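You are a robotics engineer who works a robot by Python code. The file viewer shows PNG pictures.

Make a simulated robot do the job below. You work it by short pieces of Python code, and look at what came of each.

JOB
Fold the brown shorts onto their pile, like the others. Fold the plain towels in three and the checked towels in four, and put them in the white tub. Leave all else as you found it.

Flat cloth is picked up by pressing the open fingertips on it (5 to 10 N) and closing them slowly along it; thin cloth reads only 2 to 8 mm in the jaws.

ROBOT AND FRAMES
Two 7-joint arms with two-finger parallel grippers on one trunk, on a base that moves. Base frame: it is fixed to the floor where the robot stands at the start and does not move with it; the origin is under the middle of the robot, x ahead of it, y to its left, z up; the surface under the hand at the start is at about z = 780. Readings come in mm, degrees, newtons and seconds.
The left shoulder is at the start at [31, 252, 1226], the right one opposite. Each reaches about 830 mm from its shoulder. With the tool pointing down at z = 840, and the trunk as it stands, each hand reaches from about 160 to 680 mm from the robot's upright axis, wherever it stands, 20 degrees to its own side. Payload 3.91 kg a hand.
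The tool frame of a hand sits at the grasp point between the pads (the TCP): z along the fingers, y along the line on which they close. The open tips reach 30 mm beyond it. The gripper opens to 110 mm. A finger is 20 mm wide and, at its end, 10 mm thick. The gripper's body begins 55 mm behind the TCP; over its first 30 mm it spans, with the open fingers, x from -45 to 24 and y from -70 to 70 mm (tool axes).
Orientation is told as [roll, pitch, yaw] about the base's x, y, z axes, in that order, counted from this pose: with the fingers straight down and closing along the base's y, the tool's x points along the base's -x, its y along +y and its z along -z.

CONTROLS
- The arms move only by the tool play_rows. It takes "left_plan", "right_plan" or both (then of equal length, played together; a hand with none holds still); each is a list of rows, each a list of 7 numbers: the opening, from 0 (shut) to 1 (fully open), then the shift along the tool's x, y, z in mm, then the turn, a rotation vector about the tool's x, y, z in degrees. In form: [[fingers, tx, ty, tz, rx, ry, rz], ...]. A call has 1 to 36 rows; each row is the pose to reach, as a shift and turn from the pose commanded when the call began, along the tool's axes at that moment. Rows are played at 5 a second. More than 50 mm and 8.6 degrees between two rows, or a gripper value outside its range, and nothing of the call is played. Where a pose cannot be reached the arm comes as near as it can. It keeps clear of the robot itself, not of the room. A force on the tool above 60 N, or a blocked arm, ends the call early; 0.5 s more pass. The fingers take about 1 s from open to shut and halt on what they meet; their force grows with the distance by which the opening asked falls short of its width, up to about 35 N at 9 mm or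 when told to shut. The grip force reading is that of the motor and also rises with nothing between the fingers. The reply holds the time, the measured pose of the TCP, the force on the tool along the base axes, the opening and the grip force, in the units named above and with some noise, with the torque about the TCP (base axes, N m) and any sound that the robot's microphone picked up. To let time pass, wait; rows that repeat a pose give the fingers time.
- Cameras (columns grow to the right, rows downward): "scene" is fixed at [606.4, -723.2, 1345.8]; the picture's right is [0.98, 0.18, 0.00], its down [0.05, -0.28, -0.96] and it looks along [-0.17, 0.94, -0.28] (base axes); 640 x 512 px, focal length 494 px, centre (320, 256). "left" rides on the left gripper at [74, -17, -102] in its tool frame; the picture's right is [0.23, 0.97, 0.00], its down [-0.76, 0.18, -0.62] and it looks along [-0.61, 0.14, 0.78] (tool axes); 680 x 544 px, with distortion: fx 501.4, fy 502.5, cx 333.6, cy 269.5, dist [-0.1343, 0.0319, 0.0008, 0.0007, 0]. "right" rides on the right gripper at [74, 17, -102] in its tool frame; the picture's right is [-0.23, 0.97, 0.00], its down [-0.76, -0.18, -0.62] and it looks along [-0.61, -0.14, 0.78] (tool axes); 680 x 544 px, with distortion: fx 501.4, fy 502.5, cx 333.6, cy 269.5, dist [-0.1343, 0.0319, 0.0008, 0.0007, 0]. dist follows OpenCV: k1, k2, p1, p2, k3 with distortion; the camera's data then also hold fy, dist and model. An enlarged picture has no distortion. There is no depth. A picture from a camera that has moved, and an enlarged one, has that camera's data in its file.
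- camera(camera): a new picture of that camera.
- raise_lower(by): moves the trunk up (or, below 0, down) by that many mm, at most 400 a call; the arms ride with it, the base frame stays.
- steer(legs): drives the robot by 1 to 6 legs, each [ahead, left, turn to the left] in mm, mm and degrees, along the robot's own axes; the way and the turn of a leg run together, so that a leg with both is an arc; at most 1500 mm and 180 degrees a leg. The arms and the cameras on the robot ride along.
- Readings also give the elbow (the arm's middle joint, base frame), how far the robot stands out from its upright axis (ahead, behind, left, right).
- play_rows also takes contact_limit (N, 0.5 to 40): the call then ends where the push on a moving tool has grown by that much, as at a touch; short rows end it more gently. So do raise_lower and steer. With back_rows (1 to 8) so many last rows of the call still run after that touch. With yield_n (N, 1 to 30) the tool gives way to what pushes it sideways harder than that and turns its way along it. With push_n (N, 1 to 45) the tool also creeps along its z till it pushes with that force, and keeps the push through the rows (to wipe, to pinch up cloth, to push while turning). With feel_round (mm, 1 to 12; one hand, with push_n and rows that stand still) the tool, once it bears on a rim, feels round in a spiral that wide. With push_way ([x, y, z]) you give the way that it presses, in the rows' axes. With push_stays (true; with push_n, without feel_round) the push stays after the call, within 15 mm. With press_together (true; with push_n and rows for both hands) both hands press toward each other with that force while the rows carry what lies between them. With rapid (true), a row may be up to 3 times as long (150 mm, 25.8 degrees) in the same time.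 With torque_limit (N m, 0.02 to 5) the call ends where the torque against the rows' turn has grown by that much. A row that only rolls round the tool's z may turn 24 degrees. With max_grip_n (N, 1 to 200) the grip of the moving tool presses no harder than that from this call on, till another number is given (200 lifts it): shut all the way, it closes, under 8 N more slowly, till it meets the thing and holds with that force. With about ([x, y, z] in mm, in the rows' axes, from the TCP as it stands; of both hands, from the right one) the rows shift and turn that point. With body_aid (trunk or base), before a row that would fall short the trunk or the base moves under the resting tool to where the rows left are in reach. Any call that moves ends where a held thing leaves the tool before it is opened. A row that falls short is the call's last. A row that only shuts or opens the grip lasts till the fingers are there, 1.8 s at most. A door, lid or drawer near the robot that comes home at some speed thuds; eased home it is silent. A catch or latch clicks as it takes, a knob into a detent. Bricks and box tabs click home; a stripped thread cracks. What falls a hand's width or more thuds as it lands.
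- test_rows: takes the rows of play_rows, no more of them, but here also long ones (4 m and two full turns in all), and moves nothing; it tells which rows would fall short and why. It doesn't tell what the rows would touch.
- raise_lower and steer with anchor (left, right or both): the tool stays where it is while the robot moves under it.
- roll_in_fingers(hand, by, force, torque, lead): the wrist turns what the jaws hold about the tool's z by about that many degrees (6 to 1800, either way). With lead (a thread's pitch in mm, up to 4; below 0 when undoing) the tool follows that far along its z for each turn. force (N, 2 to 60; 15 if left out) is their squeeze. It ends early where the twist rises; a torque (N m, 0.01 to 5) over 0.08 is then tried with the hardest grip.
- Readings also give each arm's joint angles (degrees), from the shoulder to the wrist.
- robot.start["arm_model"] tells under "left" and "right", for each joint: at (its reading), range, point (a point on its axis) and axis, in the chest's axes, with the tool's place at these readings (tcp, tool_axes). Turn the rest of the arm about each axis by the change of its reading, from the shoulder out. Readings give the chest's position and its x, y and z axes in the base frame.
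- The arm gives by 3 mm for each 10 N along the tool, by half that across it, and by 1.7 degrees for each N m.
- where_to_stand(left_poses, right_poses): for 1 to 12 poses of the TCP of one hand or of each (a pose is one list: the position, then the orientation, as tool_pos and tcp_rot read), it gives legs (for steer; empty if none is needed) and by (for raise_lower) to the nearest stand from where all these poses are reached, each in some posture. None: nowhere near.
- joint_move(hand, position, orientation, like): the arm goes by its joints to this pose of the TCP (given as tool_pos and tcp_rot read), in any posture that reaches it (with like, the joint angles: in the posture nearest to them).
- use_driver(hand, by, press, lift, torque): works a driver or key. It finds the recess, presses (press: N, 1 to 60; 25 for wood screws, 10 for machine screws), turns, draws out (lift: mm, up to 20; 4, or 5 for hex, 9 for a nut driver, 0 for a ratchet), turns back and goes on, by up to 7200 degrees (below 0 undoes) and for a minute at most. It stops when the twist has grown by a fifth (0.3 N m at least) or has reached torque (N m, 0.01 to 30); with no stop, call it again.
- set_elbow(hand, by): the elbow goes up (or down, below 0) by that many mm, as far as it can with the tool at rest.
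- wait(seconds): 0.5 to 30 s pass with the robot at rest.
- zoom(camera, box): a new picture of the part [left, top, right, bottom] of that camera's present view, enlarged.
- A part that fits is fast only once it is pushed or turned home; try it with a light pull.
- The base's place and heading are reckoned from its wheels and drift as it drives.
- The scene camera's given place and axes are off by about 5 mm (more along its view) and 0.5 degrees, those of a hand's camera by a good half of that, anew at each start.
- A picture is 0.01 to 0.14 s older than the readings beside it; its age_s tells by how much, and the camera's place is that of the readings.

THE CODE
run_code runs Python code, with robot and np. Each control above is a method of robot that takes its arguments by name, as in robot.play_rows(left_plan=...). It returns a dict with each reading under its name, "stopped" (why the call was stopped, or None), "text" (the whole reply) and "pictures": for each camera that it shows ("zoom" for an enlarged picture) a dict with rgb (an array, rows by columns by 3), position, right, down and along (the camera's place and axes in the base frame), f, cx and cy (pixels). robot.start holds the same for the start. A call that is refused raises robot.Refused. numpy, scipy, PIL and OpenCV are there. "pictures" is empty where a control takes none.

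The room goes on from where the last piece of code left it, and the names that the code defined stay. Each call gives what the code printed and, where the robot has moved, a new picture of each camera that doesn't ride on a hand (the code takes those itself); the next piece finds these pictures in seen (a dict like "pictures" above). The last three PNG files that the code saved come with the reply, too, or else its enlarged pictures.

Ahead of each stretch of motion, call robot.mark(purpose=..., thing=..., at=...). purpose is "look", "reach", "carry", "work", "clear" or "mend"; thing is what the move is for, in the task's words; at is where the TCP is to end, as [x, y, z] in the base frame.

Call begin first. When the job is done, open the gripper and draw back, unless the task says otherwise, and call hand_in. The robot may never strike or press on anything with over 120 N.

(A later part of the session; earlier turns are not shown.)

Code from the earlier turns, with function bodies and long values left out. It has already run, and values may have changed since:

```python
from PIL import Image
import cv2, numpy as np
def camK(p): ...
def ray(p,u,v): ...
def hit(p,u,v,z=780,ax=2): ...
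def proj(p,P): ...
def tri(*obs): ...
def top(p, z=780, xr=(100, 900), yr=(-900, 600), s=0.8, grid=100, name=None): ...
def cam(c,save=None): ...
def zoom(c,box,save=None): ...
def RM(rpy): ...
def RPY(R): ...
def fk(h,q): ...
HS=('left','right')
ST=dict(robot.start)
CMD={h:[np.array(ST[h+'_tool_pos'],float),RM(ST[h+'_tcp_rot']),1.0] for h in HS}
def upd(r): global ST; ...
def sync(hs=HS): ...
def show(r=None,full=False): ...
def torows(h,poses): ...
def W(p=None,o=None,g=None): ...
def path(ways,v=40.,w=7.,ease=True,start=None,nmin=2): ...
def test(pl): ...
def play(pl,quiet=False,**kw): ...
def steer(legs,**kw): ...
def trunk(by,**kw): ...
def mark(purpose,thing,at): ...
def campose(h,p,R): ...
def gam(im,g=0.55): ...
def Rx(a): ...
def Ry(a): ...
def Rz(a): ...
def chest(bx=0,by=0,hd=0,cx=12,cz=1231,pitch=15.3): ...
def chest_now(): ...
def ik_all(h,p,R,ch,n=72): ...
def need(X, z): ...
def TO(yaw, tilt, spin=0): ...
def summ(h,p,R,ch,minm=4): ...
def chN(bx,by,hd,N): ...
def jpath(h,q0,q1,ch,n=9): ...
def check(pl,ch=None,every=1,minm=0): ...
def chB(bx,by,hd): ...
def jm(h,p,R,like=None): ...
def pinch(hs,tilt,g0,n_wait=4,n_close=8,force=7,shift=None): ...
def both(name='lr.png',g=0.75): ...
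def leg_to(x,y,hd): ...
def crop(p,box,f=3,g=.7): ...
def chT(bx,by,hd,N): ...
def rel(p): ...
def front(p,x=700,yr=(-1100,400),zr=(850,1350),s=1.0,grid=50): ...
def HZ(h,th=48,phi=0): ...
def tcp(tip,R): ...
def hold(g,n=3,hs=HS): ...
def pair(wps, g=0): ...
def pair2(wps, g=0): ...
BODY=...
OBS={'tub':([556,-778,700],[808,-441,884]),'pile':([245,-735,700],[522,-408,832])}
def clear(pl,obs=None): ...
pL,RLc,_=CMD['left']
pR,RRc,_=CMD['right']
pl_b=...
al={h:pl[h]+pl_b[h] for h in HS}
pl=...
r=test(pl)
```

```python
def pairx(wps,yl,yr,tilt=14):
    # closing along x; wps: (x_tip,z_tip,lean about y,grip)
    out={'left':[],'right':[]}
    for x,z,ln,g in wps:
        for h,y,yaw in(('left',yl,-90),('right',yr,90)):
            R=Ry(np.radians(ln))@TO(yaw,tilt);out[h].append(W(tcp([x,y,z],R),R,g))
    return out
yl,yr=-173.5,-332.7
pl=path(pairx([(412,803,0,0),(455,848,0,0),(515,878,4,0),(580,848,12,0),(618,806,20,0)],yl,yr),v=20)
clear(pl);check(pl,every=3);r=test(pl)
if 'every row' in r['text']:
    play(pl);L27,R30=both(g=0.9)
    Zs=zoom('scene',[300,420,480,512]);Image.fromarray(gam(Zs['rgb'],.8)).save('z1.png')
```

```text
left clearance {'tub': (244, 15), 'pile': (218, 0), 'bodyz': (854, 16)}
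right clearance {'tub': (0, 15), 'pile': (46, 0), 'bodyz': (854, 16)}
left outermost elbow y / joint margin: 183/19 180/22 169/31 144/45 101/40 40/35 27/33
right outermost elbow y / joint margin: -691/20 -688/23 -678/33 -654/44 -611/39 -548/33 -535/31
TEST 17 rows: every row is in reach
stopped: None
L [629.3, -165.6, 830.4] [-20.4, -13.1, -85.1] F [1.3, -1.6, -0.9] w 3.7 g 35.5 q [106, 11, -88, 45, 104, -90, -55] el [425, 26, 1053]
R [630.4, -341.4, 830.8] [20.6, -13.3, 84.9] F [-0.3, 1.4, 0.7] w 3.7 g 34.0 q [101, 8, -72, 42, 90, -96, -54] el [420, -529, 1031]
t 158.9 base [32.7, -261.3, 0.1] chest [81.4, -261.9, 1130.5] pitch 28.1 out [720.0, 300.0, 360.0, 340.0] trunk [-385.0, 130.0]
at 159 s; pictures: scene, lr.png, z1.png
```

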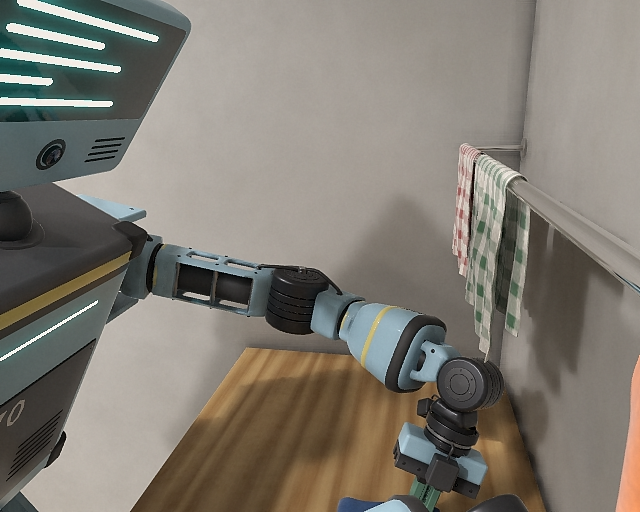

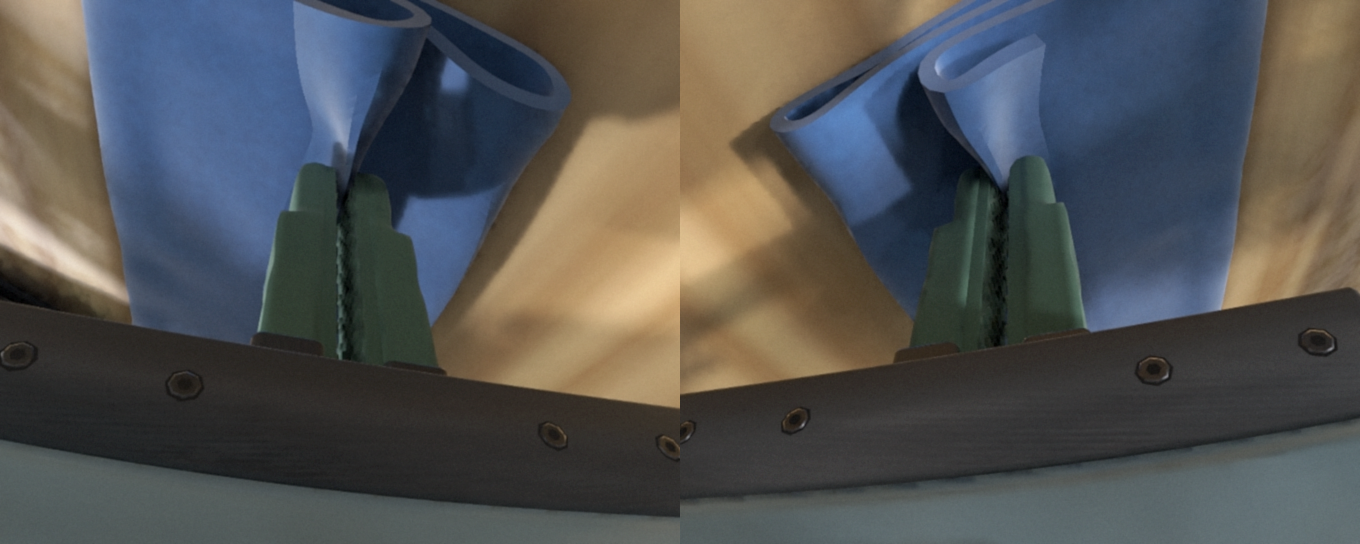

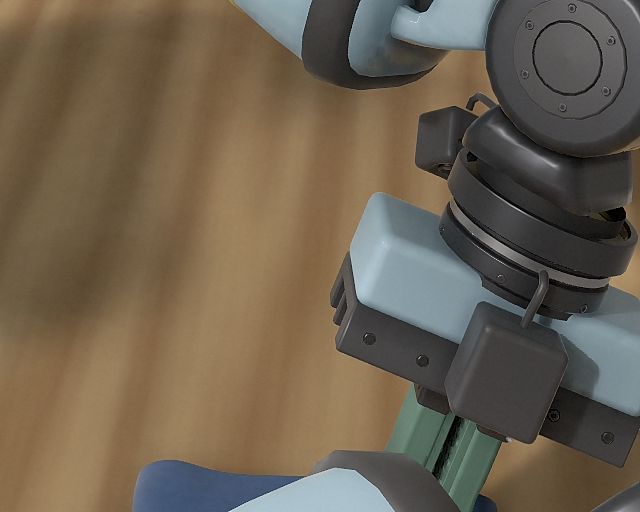

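```python
def elmax(pl,ch=None):
    if 'left' not in pl: return -999
    ch=ch or chest_now();m=-999
    for p,R,g in pl['left'][::2]+[pl['left'][-1]]:
        sol,d=ik_all('left',p,R,ch,36)
        if sol: m=max(m,max(x[2][1] for x in sol))
    return m
def mincl(pl,obs=None):
    m=1e9
    for h,o in pl.items():
        for p,R,g in o:
            P=p+BODY@R.T
            for k,(lo,hi) in (OBS if obs is None else obs).items():
                m=min(m,np.linalg.norm(np.maximum(0,np.maximum(np.array(lo)-P,P-np.array(hi))),axis=1).min())
            m=min(m,P[:-4,2].min()-782)
    return m
def go(pl,obs=None,cl=8,el=295,**kw):
    e=elmax(pl);c_=mincl(pl,obs);r=test(pl);print('elbow max y',round(e),'clearance',round(c_))
    if e>el or c_<cl or 'every row' not in r['text']:
        print('NOT PLAYED');clear(pl,obs);check(pl,every=3);return None
    return play(pl,**kw)
mark('clear','blue towel',[690,-333,840])
pl=path(pairx([(616,812,10,0.25),(615,808,0,0.6)],yl,yr,tilt=6),v=10,w=4,ease=False)
pl_b=path(pairx([(688,806,0,0.6),(692,850,0,0.6)],yl,yr,tilt=6),v=14,start={h:pl[h][-1] for h in HS})
al={h:pl[h]+pl_b[h] for h in HS}
if go(al,cl=3): L28,R31=both(g=0.9)
```

```text
TEST 17 rows: every row is in reach
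elbow max y 76 clearance 3
NOT PLAYED
left clearance {'tub': (231, 4), 'pile': (210, 5), 'bodyz': (864, 0)}
right clearance {'tub': (3, 0), 'pile': (76, 5), 'bodyz': (864, 0)}
left outermost elbow y / joint margin: 36/35 56/38 76/42 36/36 10/32 12/32 13/32
right outermost elbow y / joint margin: -544/32 -564/36 -585/40 -544/33 -516/29 -519/29 -520/29
at 159 s; pictures: scene
```

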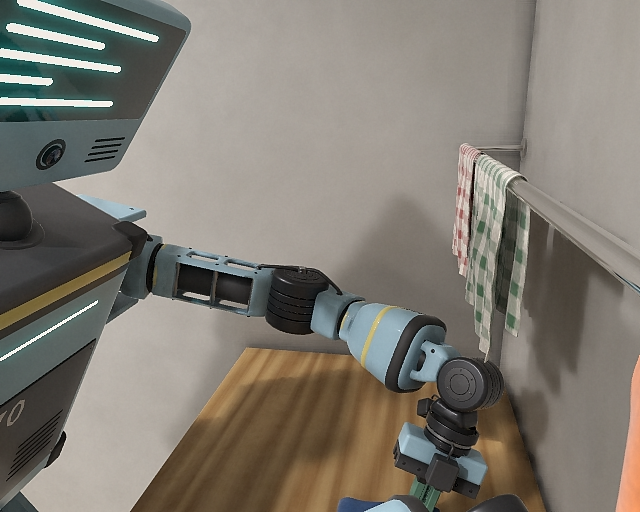

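```python
if go(al,cl=2): L28,R31=both(g=0.9)
```

```text
TEST 17 rows: every row is in reach
elbow max y 76 clearance 3
!! off right 4.1 0.5
stopped: None
L [693.0, -169.2, 877.0] [0.3, -5.8, -90.0] F [0.7, -0.8, -1.5] w 66.0 g 0.1 q [114, 9, -92, 47, 94, -81, -53] el [432, 14, 1094]
R [694.0, -337.7, 876.8] [0.0, -6.4, 89.7] F [0.3, 0.8, -0.3] w 65.6 g 0.1 q [108, 6, -76, 43, 79, -87, -54] el [429, -517, 1068]
t 162.7 base [32.7, -261.3, 0.1] chest [81.9, -261.7, 1130.1] pitch 28.2 out [720.0, 300.0, 340.0, 330.0] trunk [-385.0, 130.0]
at 163 s; pictures: scene, lr.png
```

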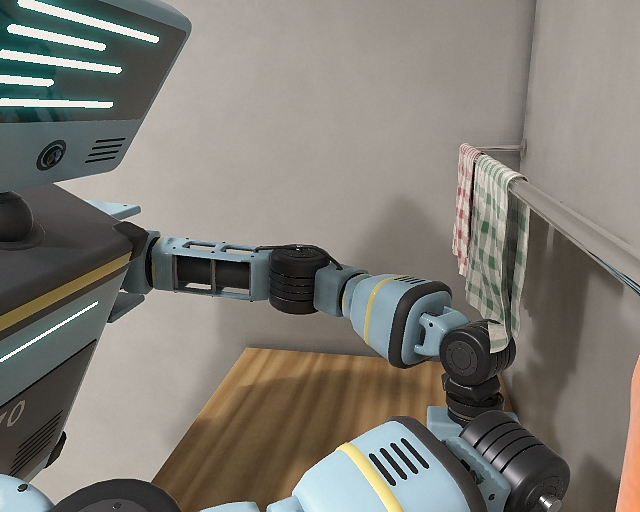

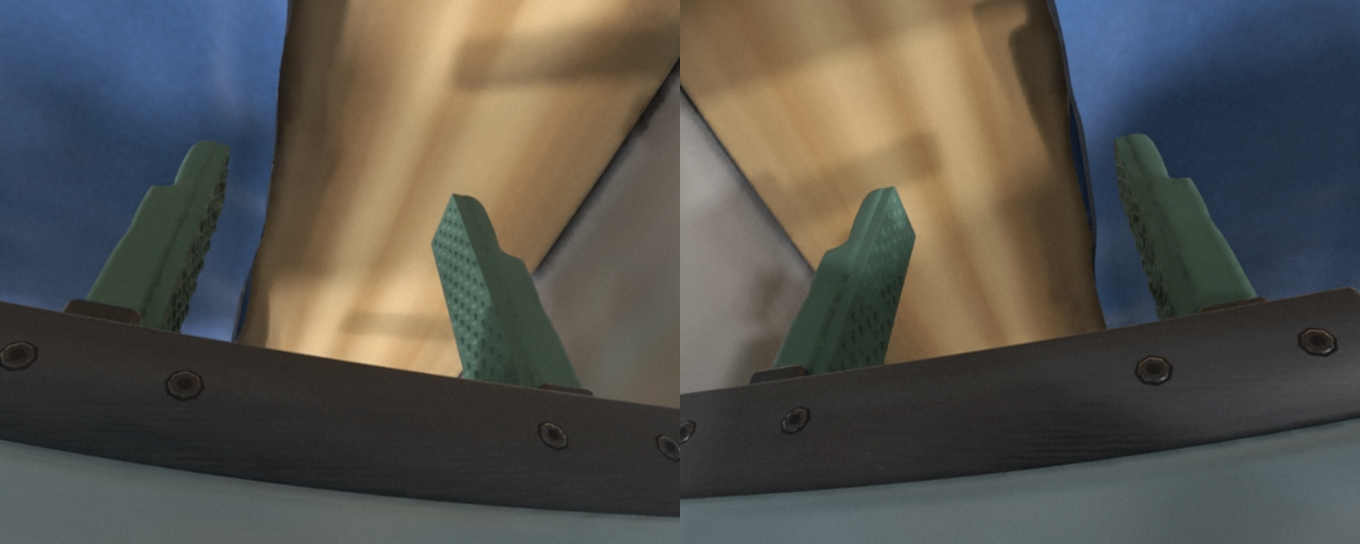

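```python
mark('reach','blue towel',[593,-253,825])
pl=path({'left':[W([630,-140,875],TO(-90,8)),W([590,-70,945],TO(-92,10),0.9)],'right':[W([655,-330,890],TO(90,5),0.7),W([600,-305,915],TO(90,0),0.95)]},v=30)
if go(pl):
    L29,R32=both(g=0.9)
    Image.fromarray(np.hstack([top(p,z=800,xr=(480,720),yr=(-420,-80),s=1.9,grid=50) for p in(L29,R32)])).save('t.png')
```

```text
TEST 8 rows: every row is in reach
elbow max y 182 clearance 66
stopped: None
L [590.4, -69.1, 942.8] [0.3, -9.9, -91.7] F [1.4, -0.9, -0.7] w 98.9 g 0.1 q [119, 40, -90, 91, 97, -83, -41] el [373, 182, 1127]
R [600.0, -304.8, 914.7] [0.1, 0.3, 89.9] F [0.2, 0.2, -0.5] w 104.4 g 0.1 q [109, 13, -79, 75, 80, -96, -29] el [427, -558, 1077]
t 165.6 base [32.7, -261.3, 0.1] chest [81.6, -261.8, 1130.9] pitch 28.1 out [640.0, 300.0, 510.0, 360.0] trunk [-385.0, 130.0]
at 166 s; pictures: scene, lr.png, t.png
```

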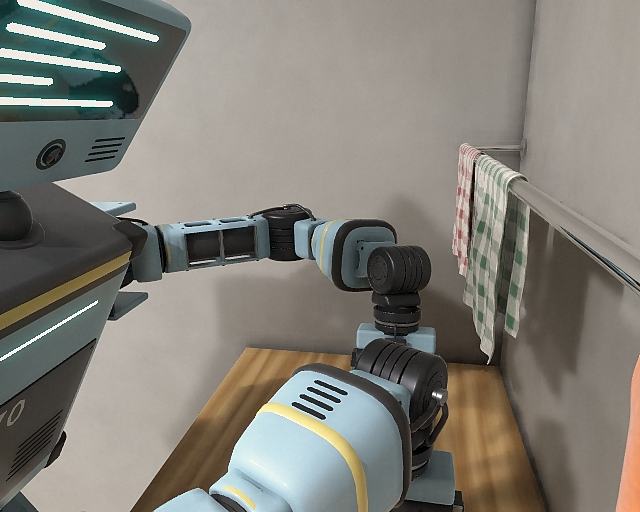

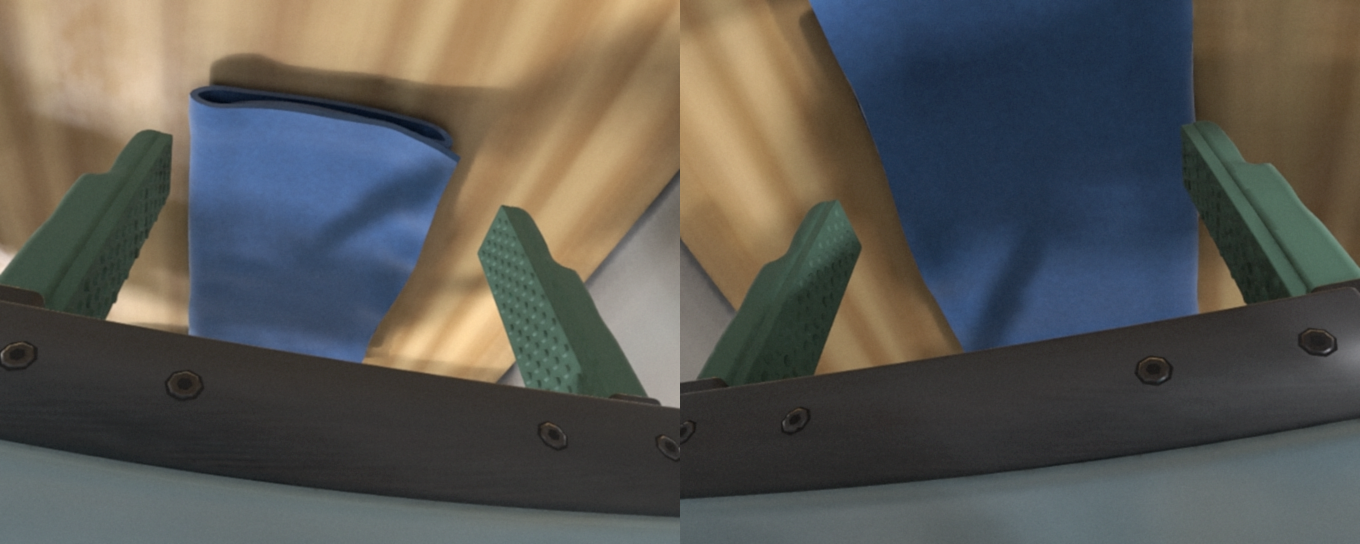

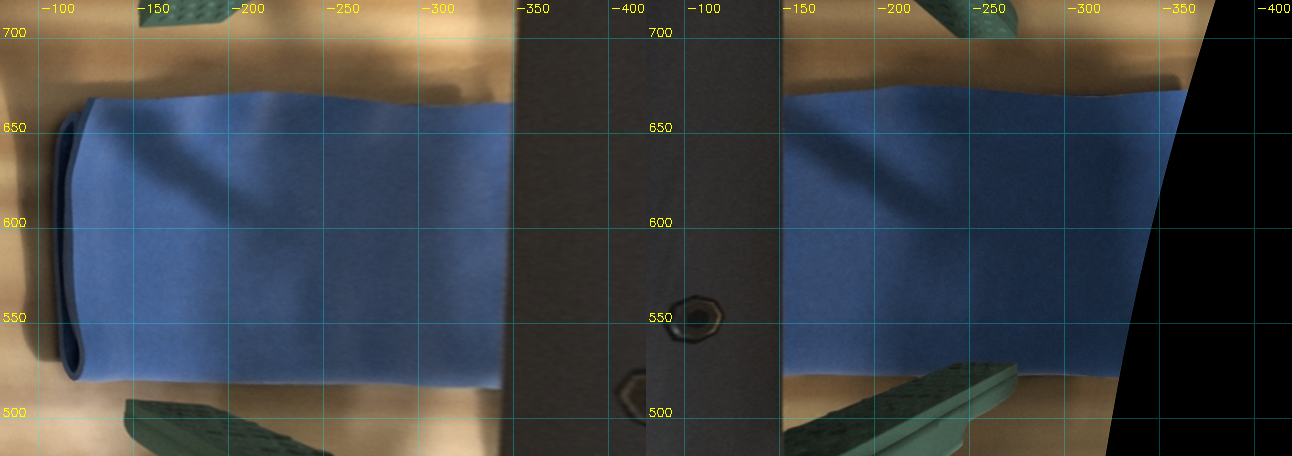

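```python
pl=path({'right':[W([602,-262,860],TO(90,0),0.84),W([602,-254,830],TO(90,0),0.84)]},v=25)
if go(pl,quiet=True):
    mark('carry','blue towel',[655,-610,825])
    p,R,_=CMD['right'];g0=0.84
    rows=[(p,R,g0)]*4+[(p,R,g0*(1-(i+1)/10)) for i in range(10)]+[(p,R,0)]*2
    play({'right':rows},push_n=7,max_grip_n=12)
    zp=ST['right_tool_pos'][2];CMD['right'][1]=R
    L30=cam('left')
    play(path({'right':[W([602,-254,890],R,0)]},v=20))
    L31,R33=both(g=0.9);Image.fromarray(L30['rgb']).save('l.png')
```

```text
TEST 7 rows: every row is in reach
elbow max y -999 clearance 97
stopped: None
L [590.1, -69.3, 942.8] [0.3, -9.9, -91.7] F [1.0, -1.0, -0.9] w 98.9 g 0.0 q [120, 40, -90, 91, 97, -83, -41] el [373, 182, 1127]
R [602.4, -253.8, 820.1] [0.2, -0.1, 90.1] F [1.4, 2.1, 7.2] w 20.1 g 9.6 q [102, 3, -84, 63, 74, -87, -31] el [421, -503, 1033]
t 177.3 base [32.7, -261.3, 0.1] chest [81.5, -261.8, 1130.2] pitch 28.2 out [630.0, 300.0, 510.0, 310.0] trunk [-385.0, 130.0]
stopped: None
L [590.5, -69.4, 942.6] [0.2, -9.9, -91.7] F [1.4, -0.7, -1.4] w 98.9 g 0.0 q [120, 40, -90, 91, 97, -83, -41] el [373, 182, 1127]
R [601.2, -254.7, 886.4] [0.2, 0.3, 90.2] F [-0.1, 0.5, -1.0] w 18.4 g 9.4 q [107, 4, -80, 67, 76, -94, -29] el [428, -508, 1063]
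t 178.9 base [32.7, -261.3, 0.1] chest [81.9, -261.9, 1130.2] pitch 28.2 out [620.0, 300.0, 510.0, 320.0] trunk [-385.0, 130.0]
at 179 s; pictures: scene, lr.png, l.png
```

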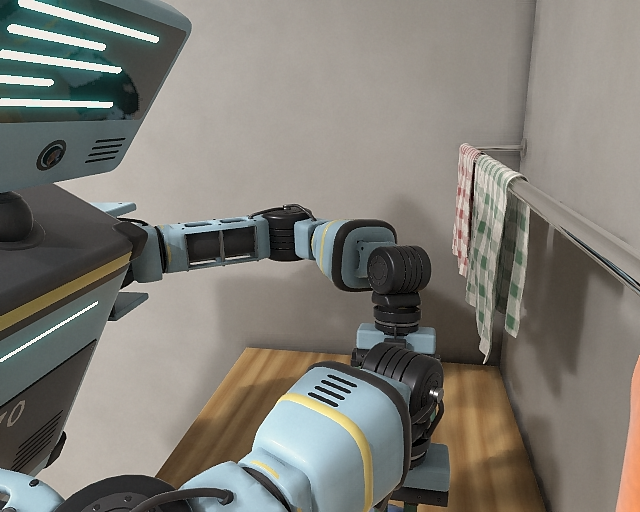

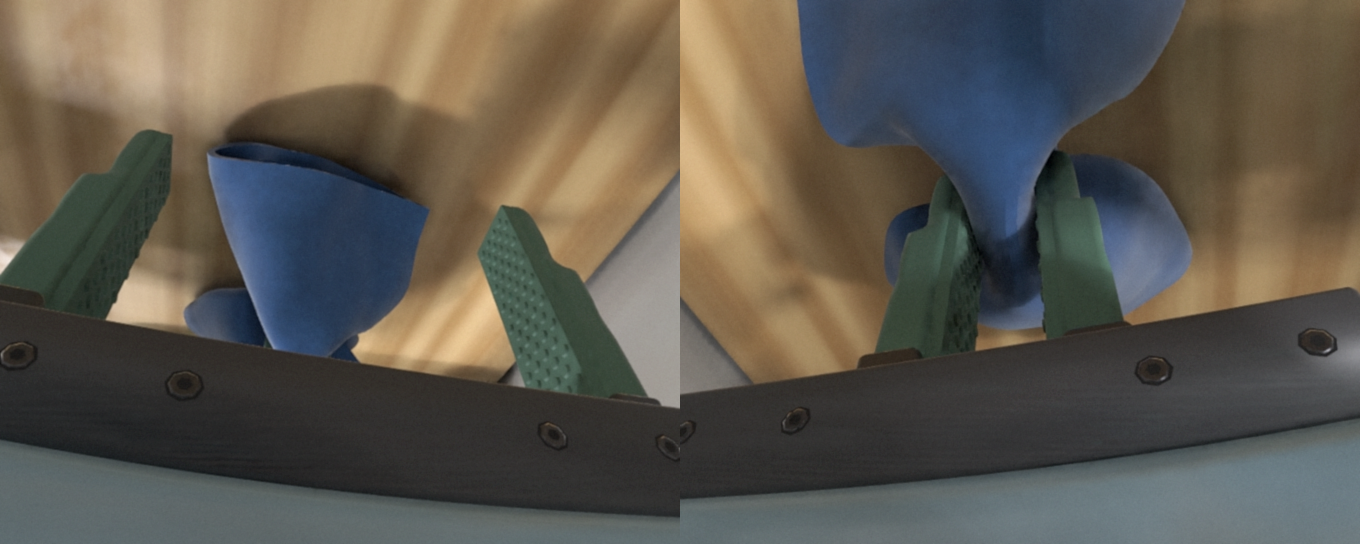

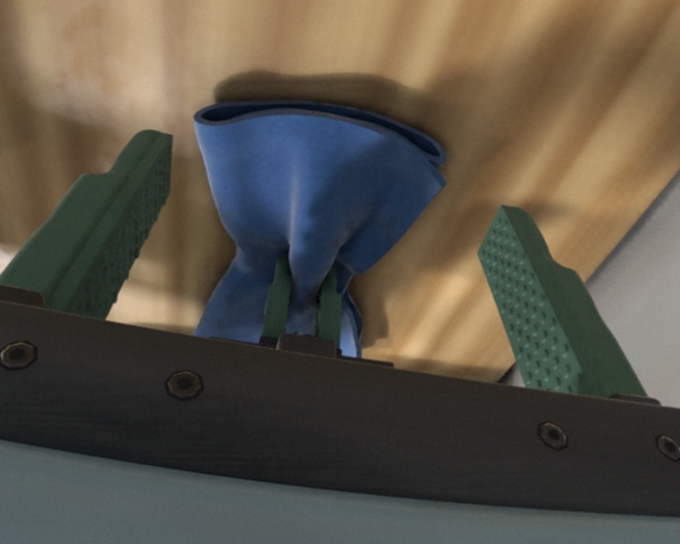

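```python
print(hit(L31,209,153,792),hit(L31,428,208,792),hit(L31,320,165,792),hit(L31,187,312,795))
play(path({'right':[W([608,-275,975],R,0)]},v=25))
L32,R34=both(g=0.9)
```

```text
[ 529.4 -160.6  792. ] [ 666.6 -172.7  792. ] [ 594.4 -155.4  792. ] [ 514.2 -318.3  795. ]
stopped: None
L [590.4, -69.4, 942.6] [0.2, -9.9, -91.7] F [1.3, -1.0, -1.1] w 98.9 g 0.0 q [120, 40, -90, 91, 97, -83, -41] el [373, 182, 1126]
R [607.8, -274.8, 971.8] [0.1, 0.3, 90.2] F [0.1, 0.5, -1.3] w 18.4 g 9.4 q [115, 6, -76, 68, 82, -101, -30] el [433, -522, 1108]
t 180.6 base [32.7, -261.3, 0.1] chest [81.9, -261.9, 1129.4] pitch 28.2 out [630.0, 300.0, 510.0, 330.0] trunk [-385.0, 130.0]
at 181 s; pictures: scene, lr.png
```

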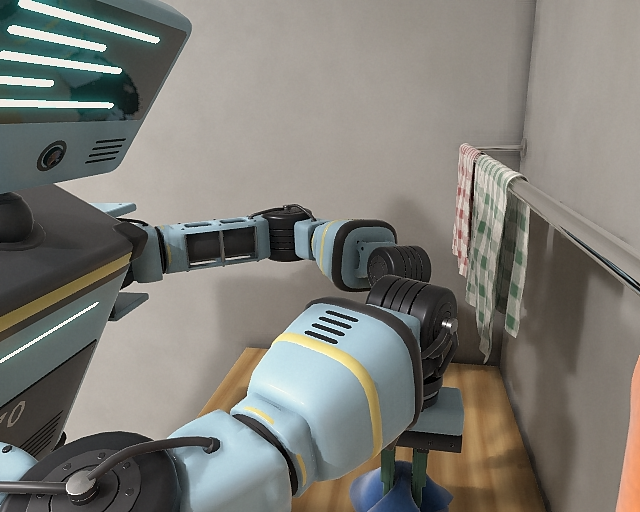

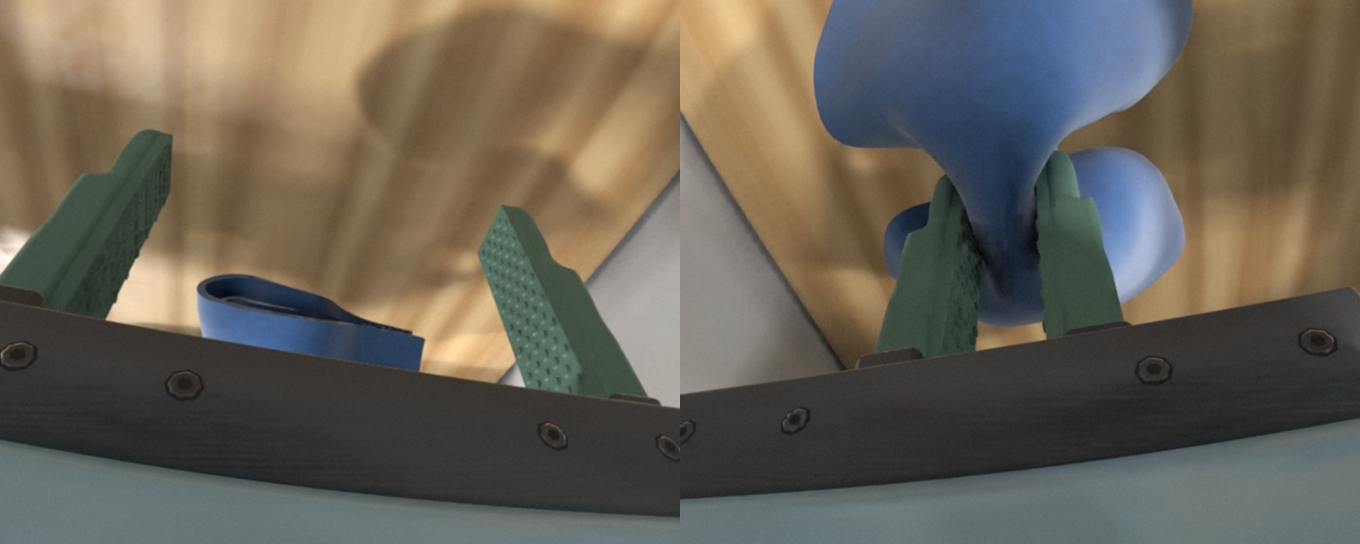

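```python
for z in (840,855,870,885,900):
    a=hit(L32,198,291,z);b=hit(L32,422,339,z);m=hit(L32,310,315,z);print(z,a,b,m,np.linalg.norm(a-b).round())
Z=zoom('left',[170,240,450,400],'z1.png');Z=zoom('scene',[320,430,480,512],'z2.png')
```

```text
840 [ 533.4 -229.6  840. ] [ 683.2 -245.7  840. ] [ 605.  -236.9  840. ] 151.0
855 [ 536.7 -209.9  855. ] [ 674.8 -224.8  855. ] [ 602.7 -216.7  855. ] 139.0
870 [ 540.  -190.3  870. ] [ 666.4 -203.8  870. ] [ 600.4 -196.5  870. ] 127.0
885 [ 543.3 -170.6  885. ] [ 658.  -182.9  885. ] [ 598.1 -176.2  885. ] 115.0
900 [ 546.6 -151.   900. ] [ 649.5 -162.   900. ] [ 595.8 -156.   900. ] 104.0
at 182 s; pictures: z1.png, z2.png
```

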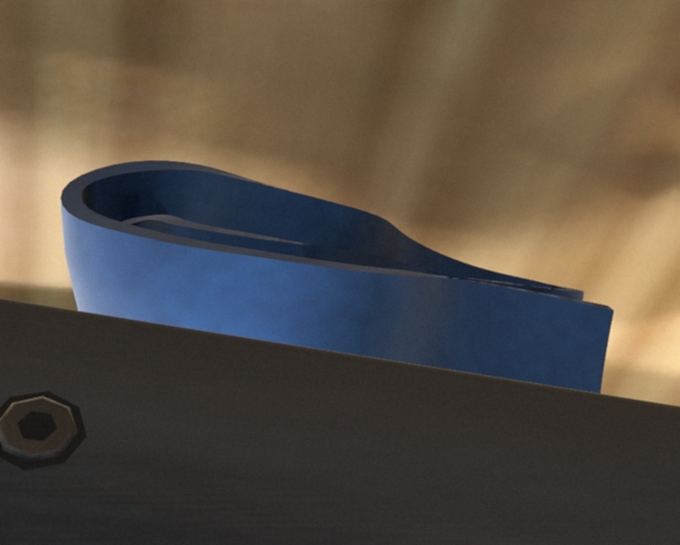

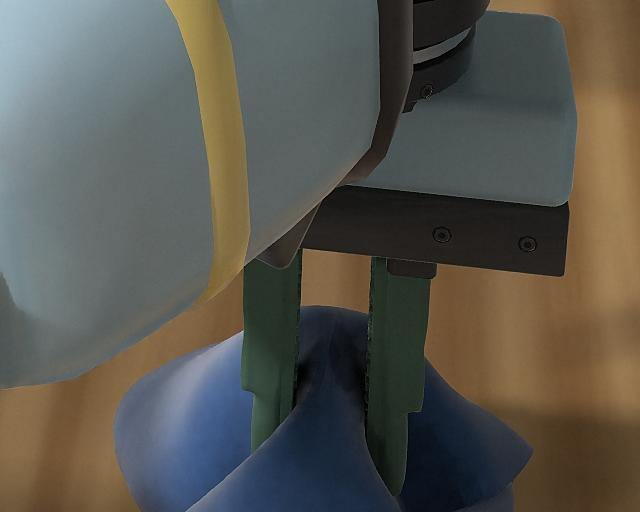

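```python
def RT(ln,yaw=90): return Ry(np.radians(ln))@TO(yaw,0)
def TW(x,y,z,ln,g=None,yaw=90): return W(tcp([x,y,z],RT(ln,yaw)),RT(ln,yaw),g)
pl=path({'right':[TW(612,-400,990,-6),TW(630,-585,990,-12),TW(648,-610,965,-12),TW(660,-610,890,-10)]},v=30)
pl_b=path({'right':[TW(662,-610,799,-6)]},v=16,start={'right':pl['right'][-1]})
al={'right':pl['right']+pl_b['right']}
TUBW={'near':([556,-778,700],[564,-441,884]),'far':([800,-778,700],[808,-441,884]),'l':([556,-449,700],[808,-441,884]),'r':([556,-778,700],[808,-770,884]),'pile':OBS['pile']}
if go(al,obs=TUBW): L33,R35=both(g=0.9)
```

```text
TEST 25 rows: every row is in reach
elbow max y -999 clearance 19
!! off right 4.4 0.6
stopped: None
L [589.7, -68.9, 942.6] [0.3, -9.9, -91.7] F [0.7, -1.1, -1.0] w 98.9 g 0.1 q [120, 40, -90, 91, 97, -83, -41] el [373, 182, 1127]
R [659.0, -610.4, 833.2] [-6.4, 0.4, 90.0] F [0.4, -0.5, 12.6] w 18.0 g 10.2 q [100, 43, -76, 71, 74, -81, -63] el [352, -720, 1046]
t 187.8 base [32.7, -261.3, 0.1] chest [80.7, -261.4, 1130.0] pitch 28.1 out [680.0, 300.0, 510.0, 520.0] trunk [-385.0, 130.0]
at 188 s; pictures: scene, lr.png
```

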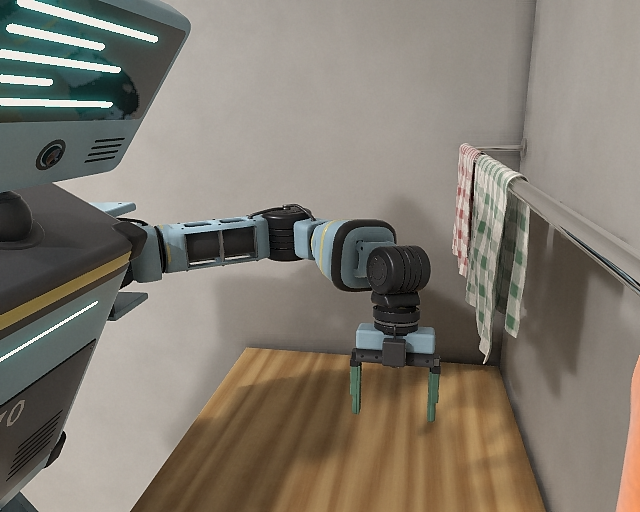

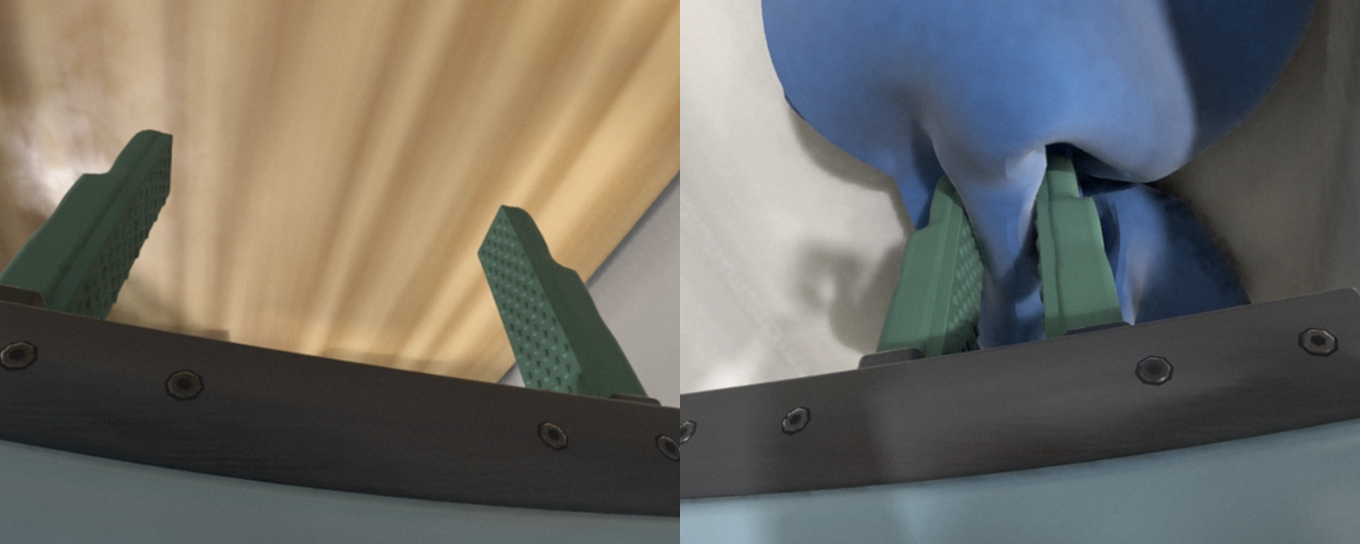

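```python
mark('look','blue towel in the tub',[590,-400,1000])
pl=path({'left':[W([585,-395,1000],TO(-80,18),0.95)]},v=38)
if go(pl): 
    L34=cam('left');Image.fromarray(gam(L34['rgb'],.85)).save('l.png')
    Image.fromarray(top(L34,z=800,xr=(540,820),yr=(-800,-420),s=2,grid=50)).save('t.png')
```

```text
TEST 11 rows: every row is in reach
elbow max y 173 clearance 94
stopped: None
L [586.5, -394.6, 996.4] [0.2, -17.9, -79.8] F [1.4, -0.8, -1.4] w 103.7 g 0.0 q [123, -5, -87, 61, 97, -77, -14] el [427, -69, 1151]
R [659.1, -610.1, 833.2] [-6.4, 0.3, 90.0] F [0.1, -0.5, 12.2] w 18.0 g 10.6 q [100, 43, -76, 71, 74, -81, -63] el [352, -719, 1046]
t 191.0 base [32.7, -261.3, 0.1] chest [80.7, -261.4, 1131.0] pitch 28.1 out [680.0, 300.0, 310.0, 520.0] trunk [-385.0, 130.0]
at 191 s; pictures: scene, l.png, t.png
```

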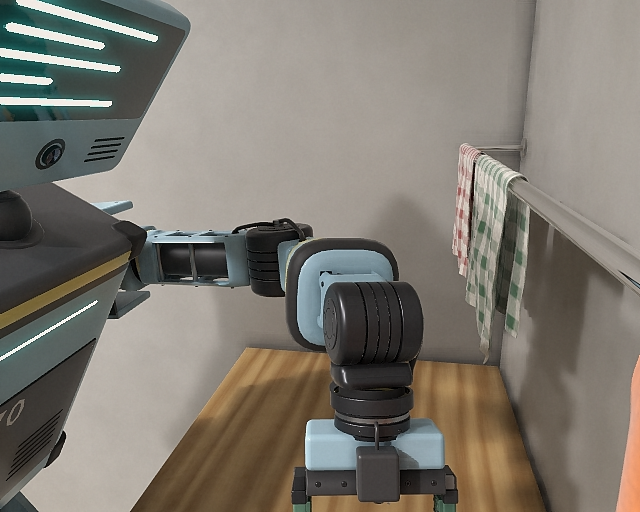

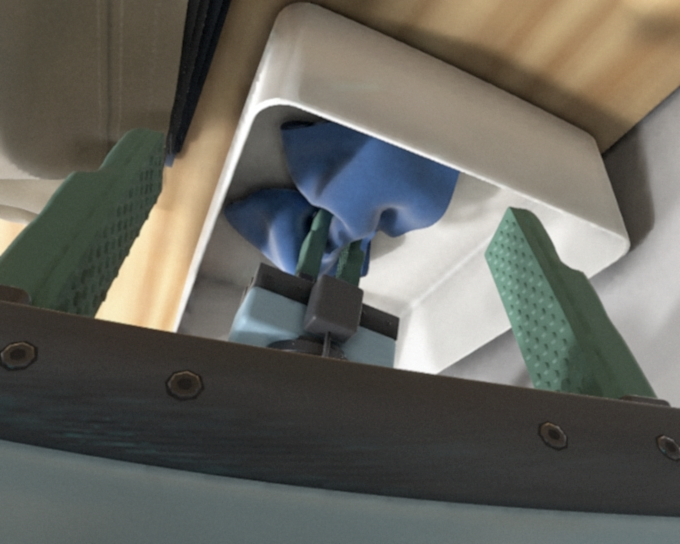

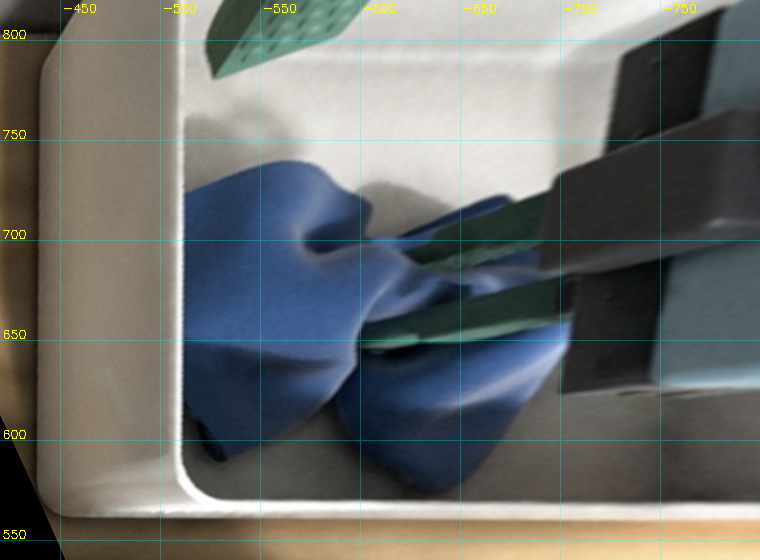

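```python
Z=zoom('left',[200,100,480,324]);Image.fromarray(gam(Z['rgb'],.7)).save('z1.png')
R36=cam('right');Image.fromarray(gam(R36['rgb'],.7)).save('z2.png')
Image.fromarray(gam(top(R36,z=815,xr=(540,820),yr=(-720,-480),s=2,grid=50),.7)).save('t.png')
```

```text
at 191 s; pictures: z1.png, z2.png, t.png
```

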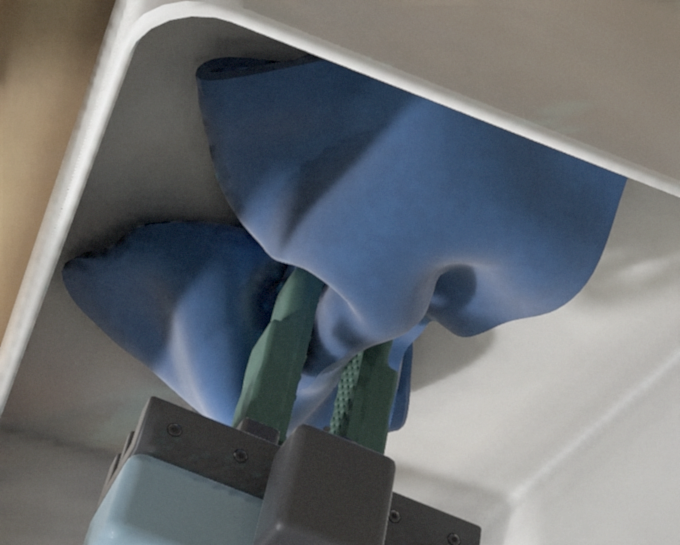

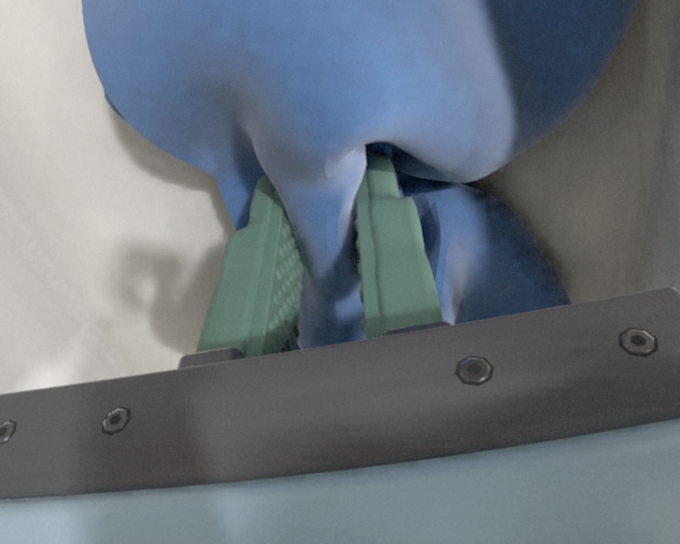

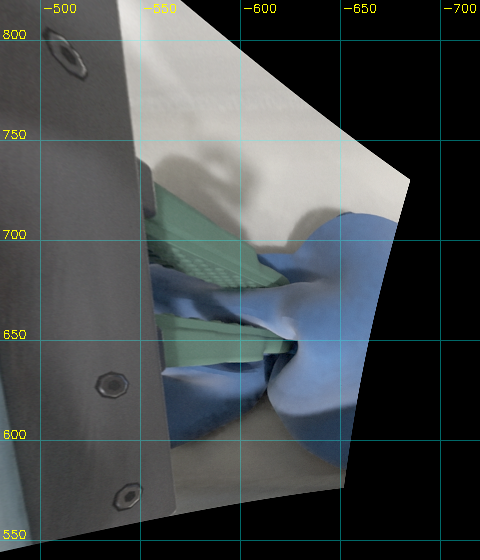

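```python
def RT2(ln,t): return Ry(np.radians(ln))@TO(90,t)
def TW2(x,y,z,ln,t,g=None): return W(tcp([x,y,z],RT2(ln,t)),RT2(ln,t),g)
mark('mend','blue towel in the tub',[660,-610,830])
pl=path({'right':[TW2(662,-625,885,-8,6),TW2(664,-700,925,-10,30)]},v=25)
if go(pl,obs=TUBW):
    L35,R37=both(g=0.8)
```

```text
TEST 10 rows: every row is in reach
elbow max y -999 clearance 20
!! off right 7.1 0.4
stopped: None
L [587.4, -395.0, 996.1] [0.1, -17.8, -79.8] F [1.2, -0.6, -1.1] w 103.7 g 0.0 q [123, -5, -87, 61, 97, -77, -14] el [427, -69, 1151]
R [660.0, -714.6, 943.5] [-11.1, -29.5, 95.5] F [0.4, 0.6, -1.0] w 17.7 g 10.3 q [104, 50, -61, 48, 102, -91, -96] el [331, -751, 1078]
t 193.5 base [32.7, -261.3, 0.1] chest [81.5, -261.9, 1130.8] pitch 28.1 out [680.0, 300.0, 310.0, 610.0] trunk [-385.0, 130.0]
at 194 s; pictures: scene, lr.png
```

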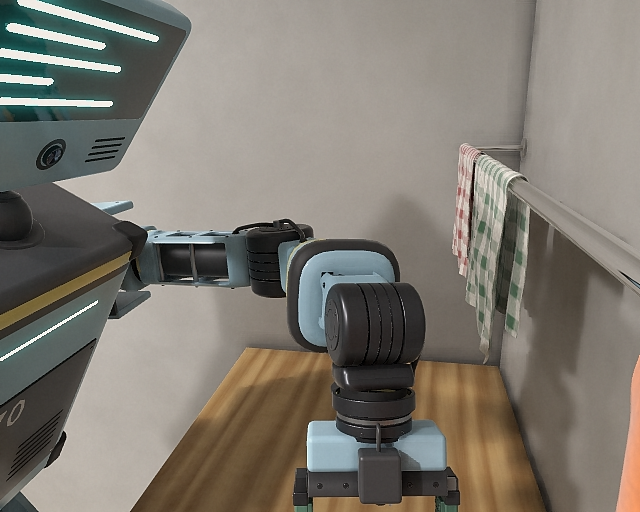

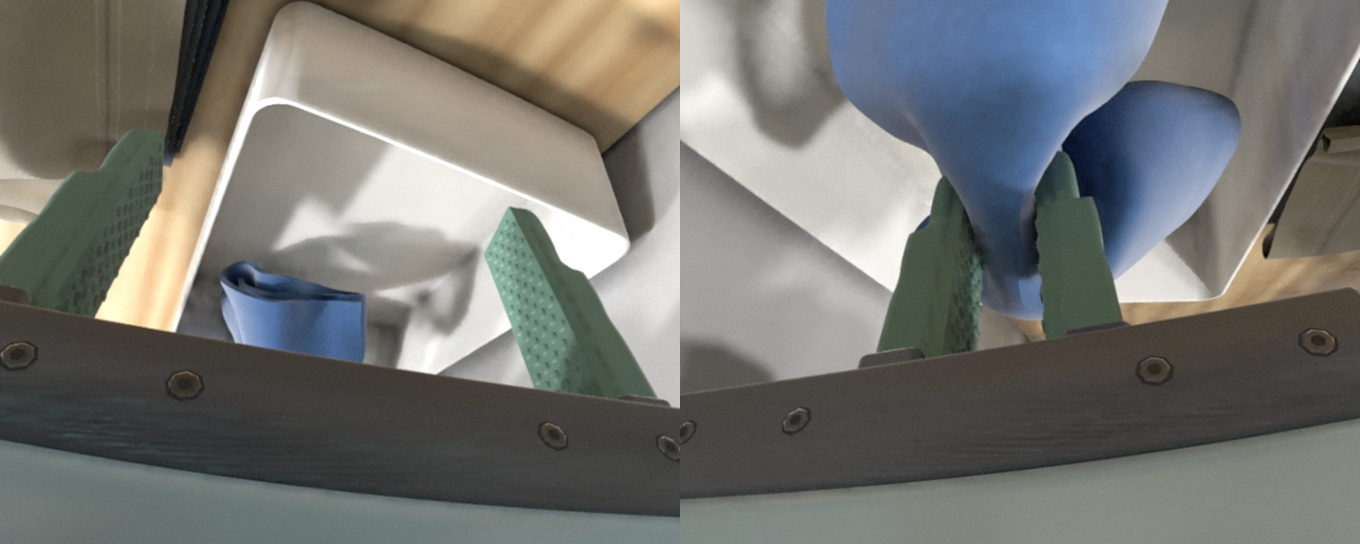

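```python
pl=path({'right':[TW2(666,-700,905,-10,30),TW2(667,-650,880,-9,30),TW2(668,-595,866,-8,30),TW2(668,-562,858,-8,28)]},v=20)
if go(pl,obs=TUBW):
    L36,R38=both(g=0.8)
```

```text
TEST 11 rows: every row is in reach
elbow max y -999 clearance 35
stopped: None
L [587.3, -395.2, 996.0] [0.1, -17.8, -79.8] F [1.3, -0.9, -1.3] w 103.7 g 0.0 q [123, -5, -87, 61, 97, -77, -14] el [427, -69, 1151]
R [664.0, -577.3, 885.1] [-8.8, -28.0, 94.3] F [0.2, 0.3, -1.3] w 17.7 g 10.2 q [96, 45, -63, 66, 97, -79, -77] el [340, -731, 1040]
t 197.1 base [32.7, -261.3, 0.1] chest [81.4, -261.9, 1130.9] pitch 28.1 out [680.0, 300.0, 310.0, 540.0] trunk [-385.0, 130.0]
at 198 s; pictures: scene, lr.png
```

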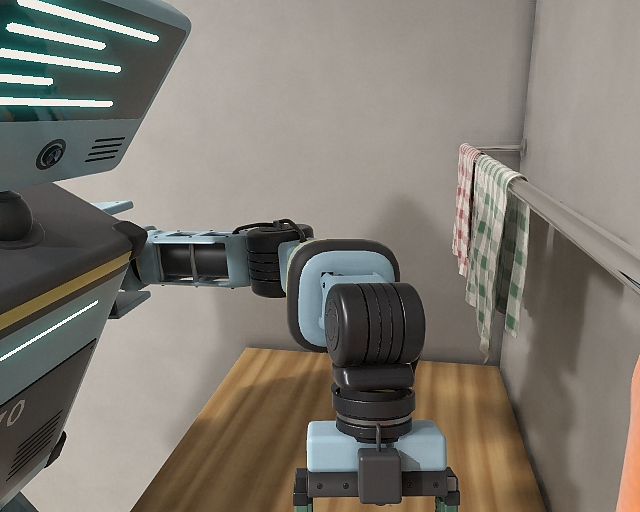

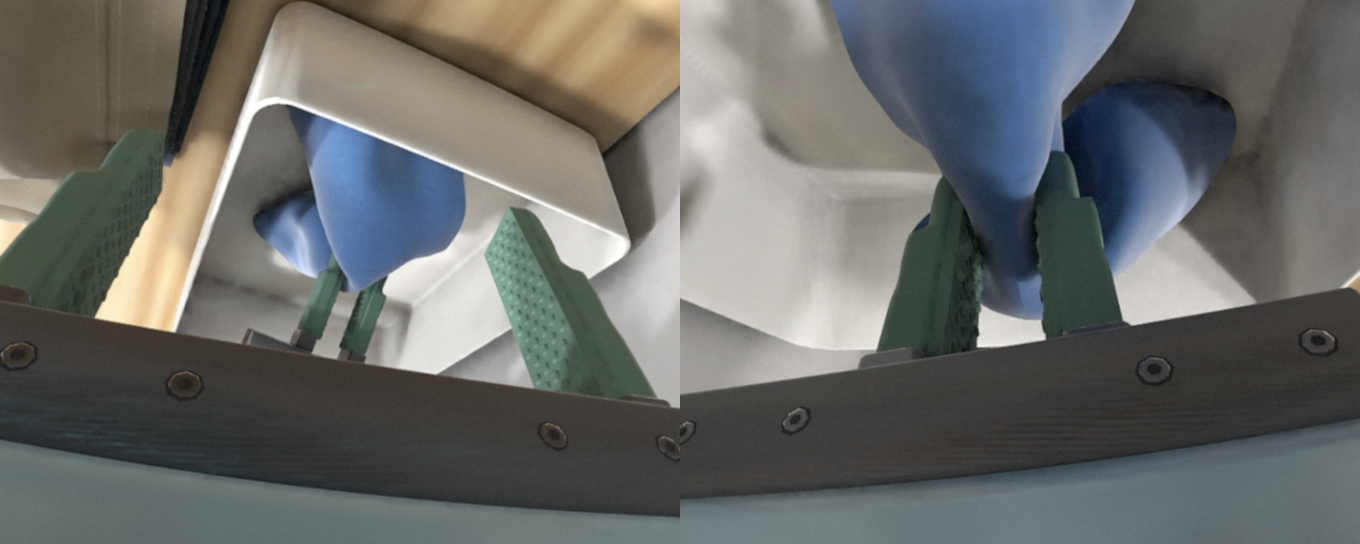

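```python
pl=path({'right':[TW2(668,-575,838,-8,24),TW2(668,-598,815,-6,14),TW2(668,-606,803,-5,6)]},v=14,w=5)
if go(pl,obs=TUBW):
    L37,R39=both(g=0.8)
```

```text
TEST 8 rows: every row is in reach
elbow max y -999 clearance 26
stopped: None
L [587.1, -394.6, 996.1] [0.1, -17.9, -79.8] F [1.4, -0.7, -1.7] w 103.7 g 0.0 q [123, -5, -87, 61, 97, -77, -14] el [427, -69, 1150]
R [665.1, -607.4, 835.5] [-4.9, -6.3, 90.6] F [0.3, 4.0, 4.3] w 17.7 g 10.1 q [100, 42, -75, 66, 81, -80, -69] el [354, -717, 1046]
t 199.7 base [32.7, -261.3, 0.1] chest [81.7, -261.3, 1129.9] pitch 28.2 out [690.0, 300.0, 310.0, 520.0] trunk [-385.0, 130.0]
at 200 s; pictures: scene, lr.png
```

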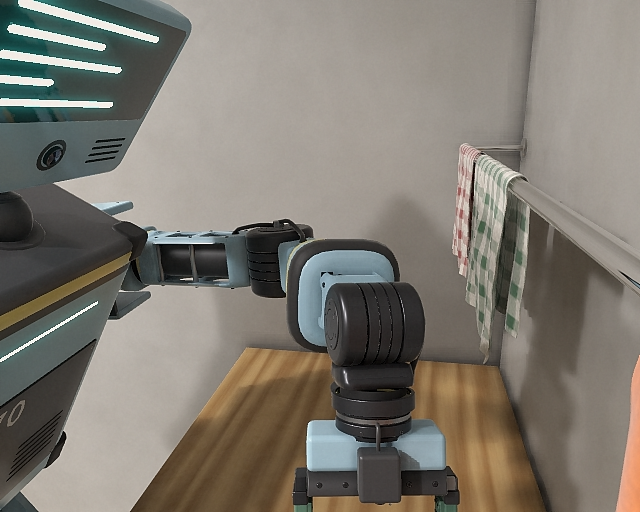

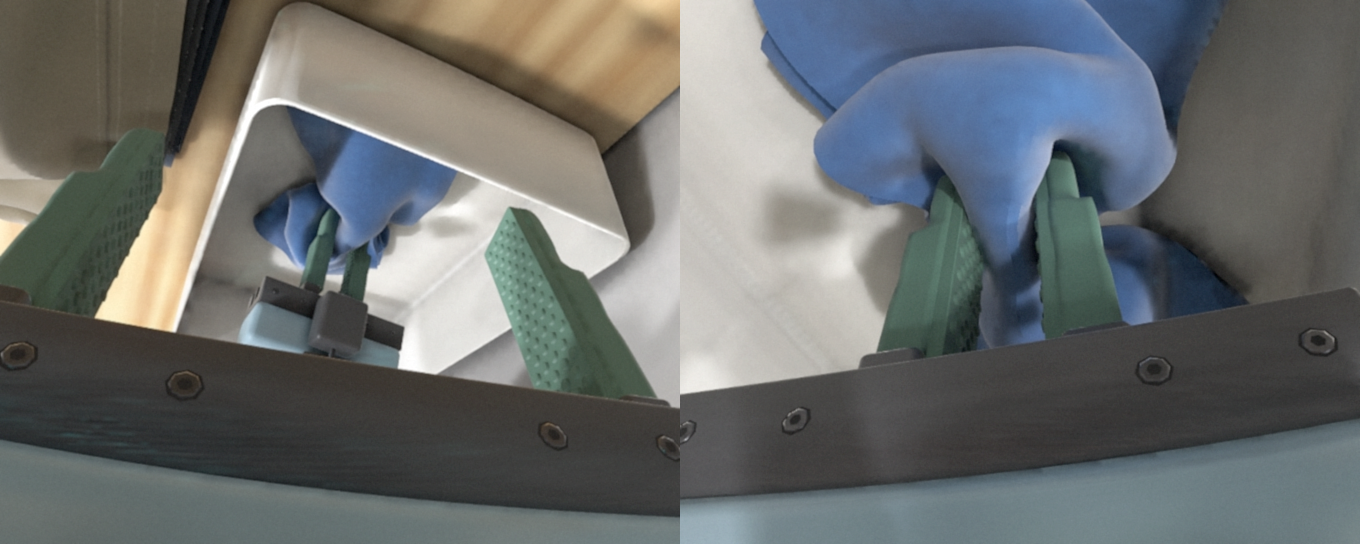

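```python
pl=path({'right':[TW2(668,-606,808,-5,6,0.45),TW2(668,-606,812,-5,6,0.85),TW2(664,-690,900,-10,0,0.9)]},v=22,ease=False)
if go(pl,obs=TUBW,max_grip_n=200):
    L38,R40=both(g=0.8)
    Image.fromarray(np.hstack([gam(top(p,z=803,xr=(540,820),yr=(-800,-440),s=1.9,grid=50),.8) for p in(L38,R40)])).save('t.png')
```

```text
TEST 12 rows: every row is in reach
elbow max y -999 clearance 27
stopped: None
L [587.2, -395.1, 995.9] [0.1, -17.8, -79.8] F [1.4, -1.1, -1.6] w 103.7 g 0.0 q [123, -5, -87, 61, 97, -77, -13] el [427, -69, 1150]
R [658.7, -691.0, 930.0] [-9.6, -0.2, 90.2] F [0.6, 0.6, -0.4] w 99.3 g 0.0 q [109, 52, -74, 71, 79, -86, -72] el [326, -757, 1090]
t 202.7 base [32.7, -261.3, 0.1] chest [81.9, -261.9, 1129.3] pitch 28.2 out [700.0, 300.0, 310.0, 560.0] trunk [-385.0, 130.0]
at 203 s; pictures: scene, lr.png, t.png
```

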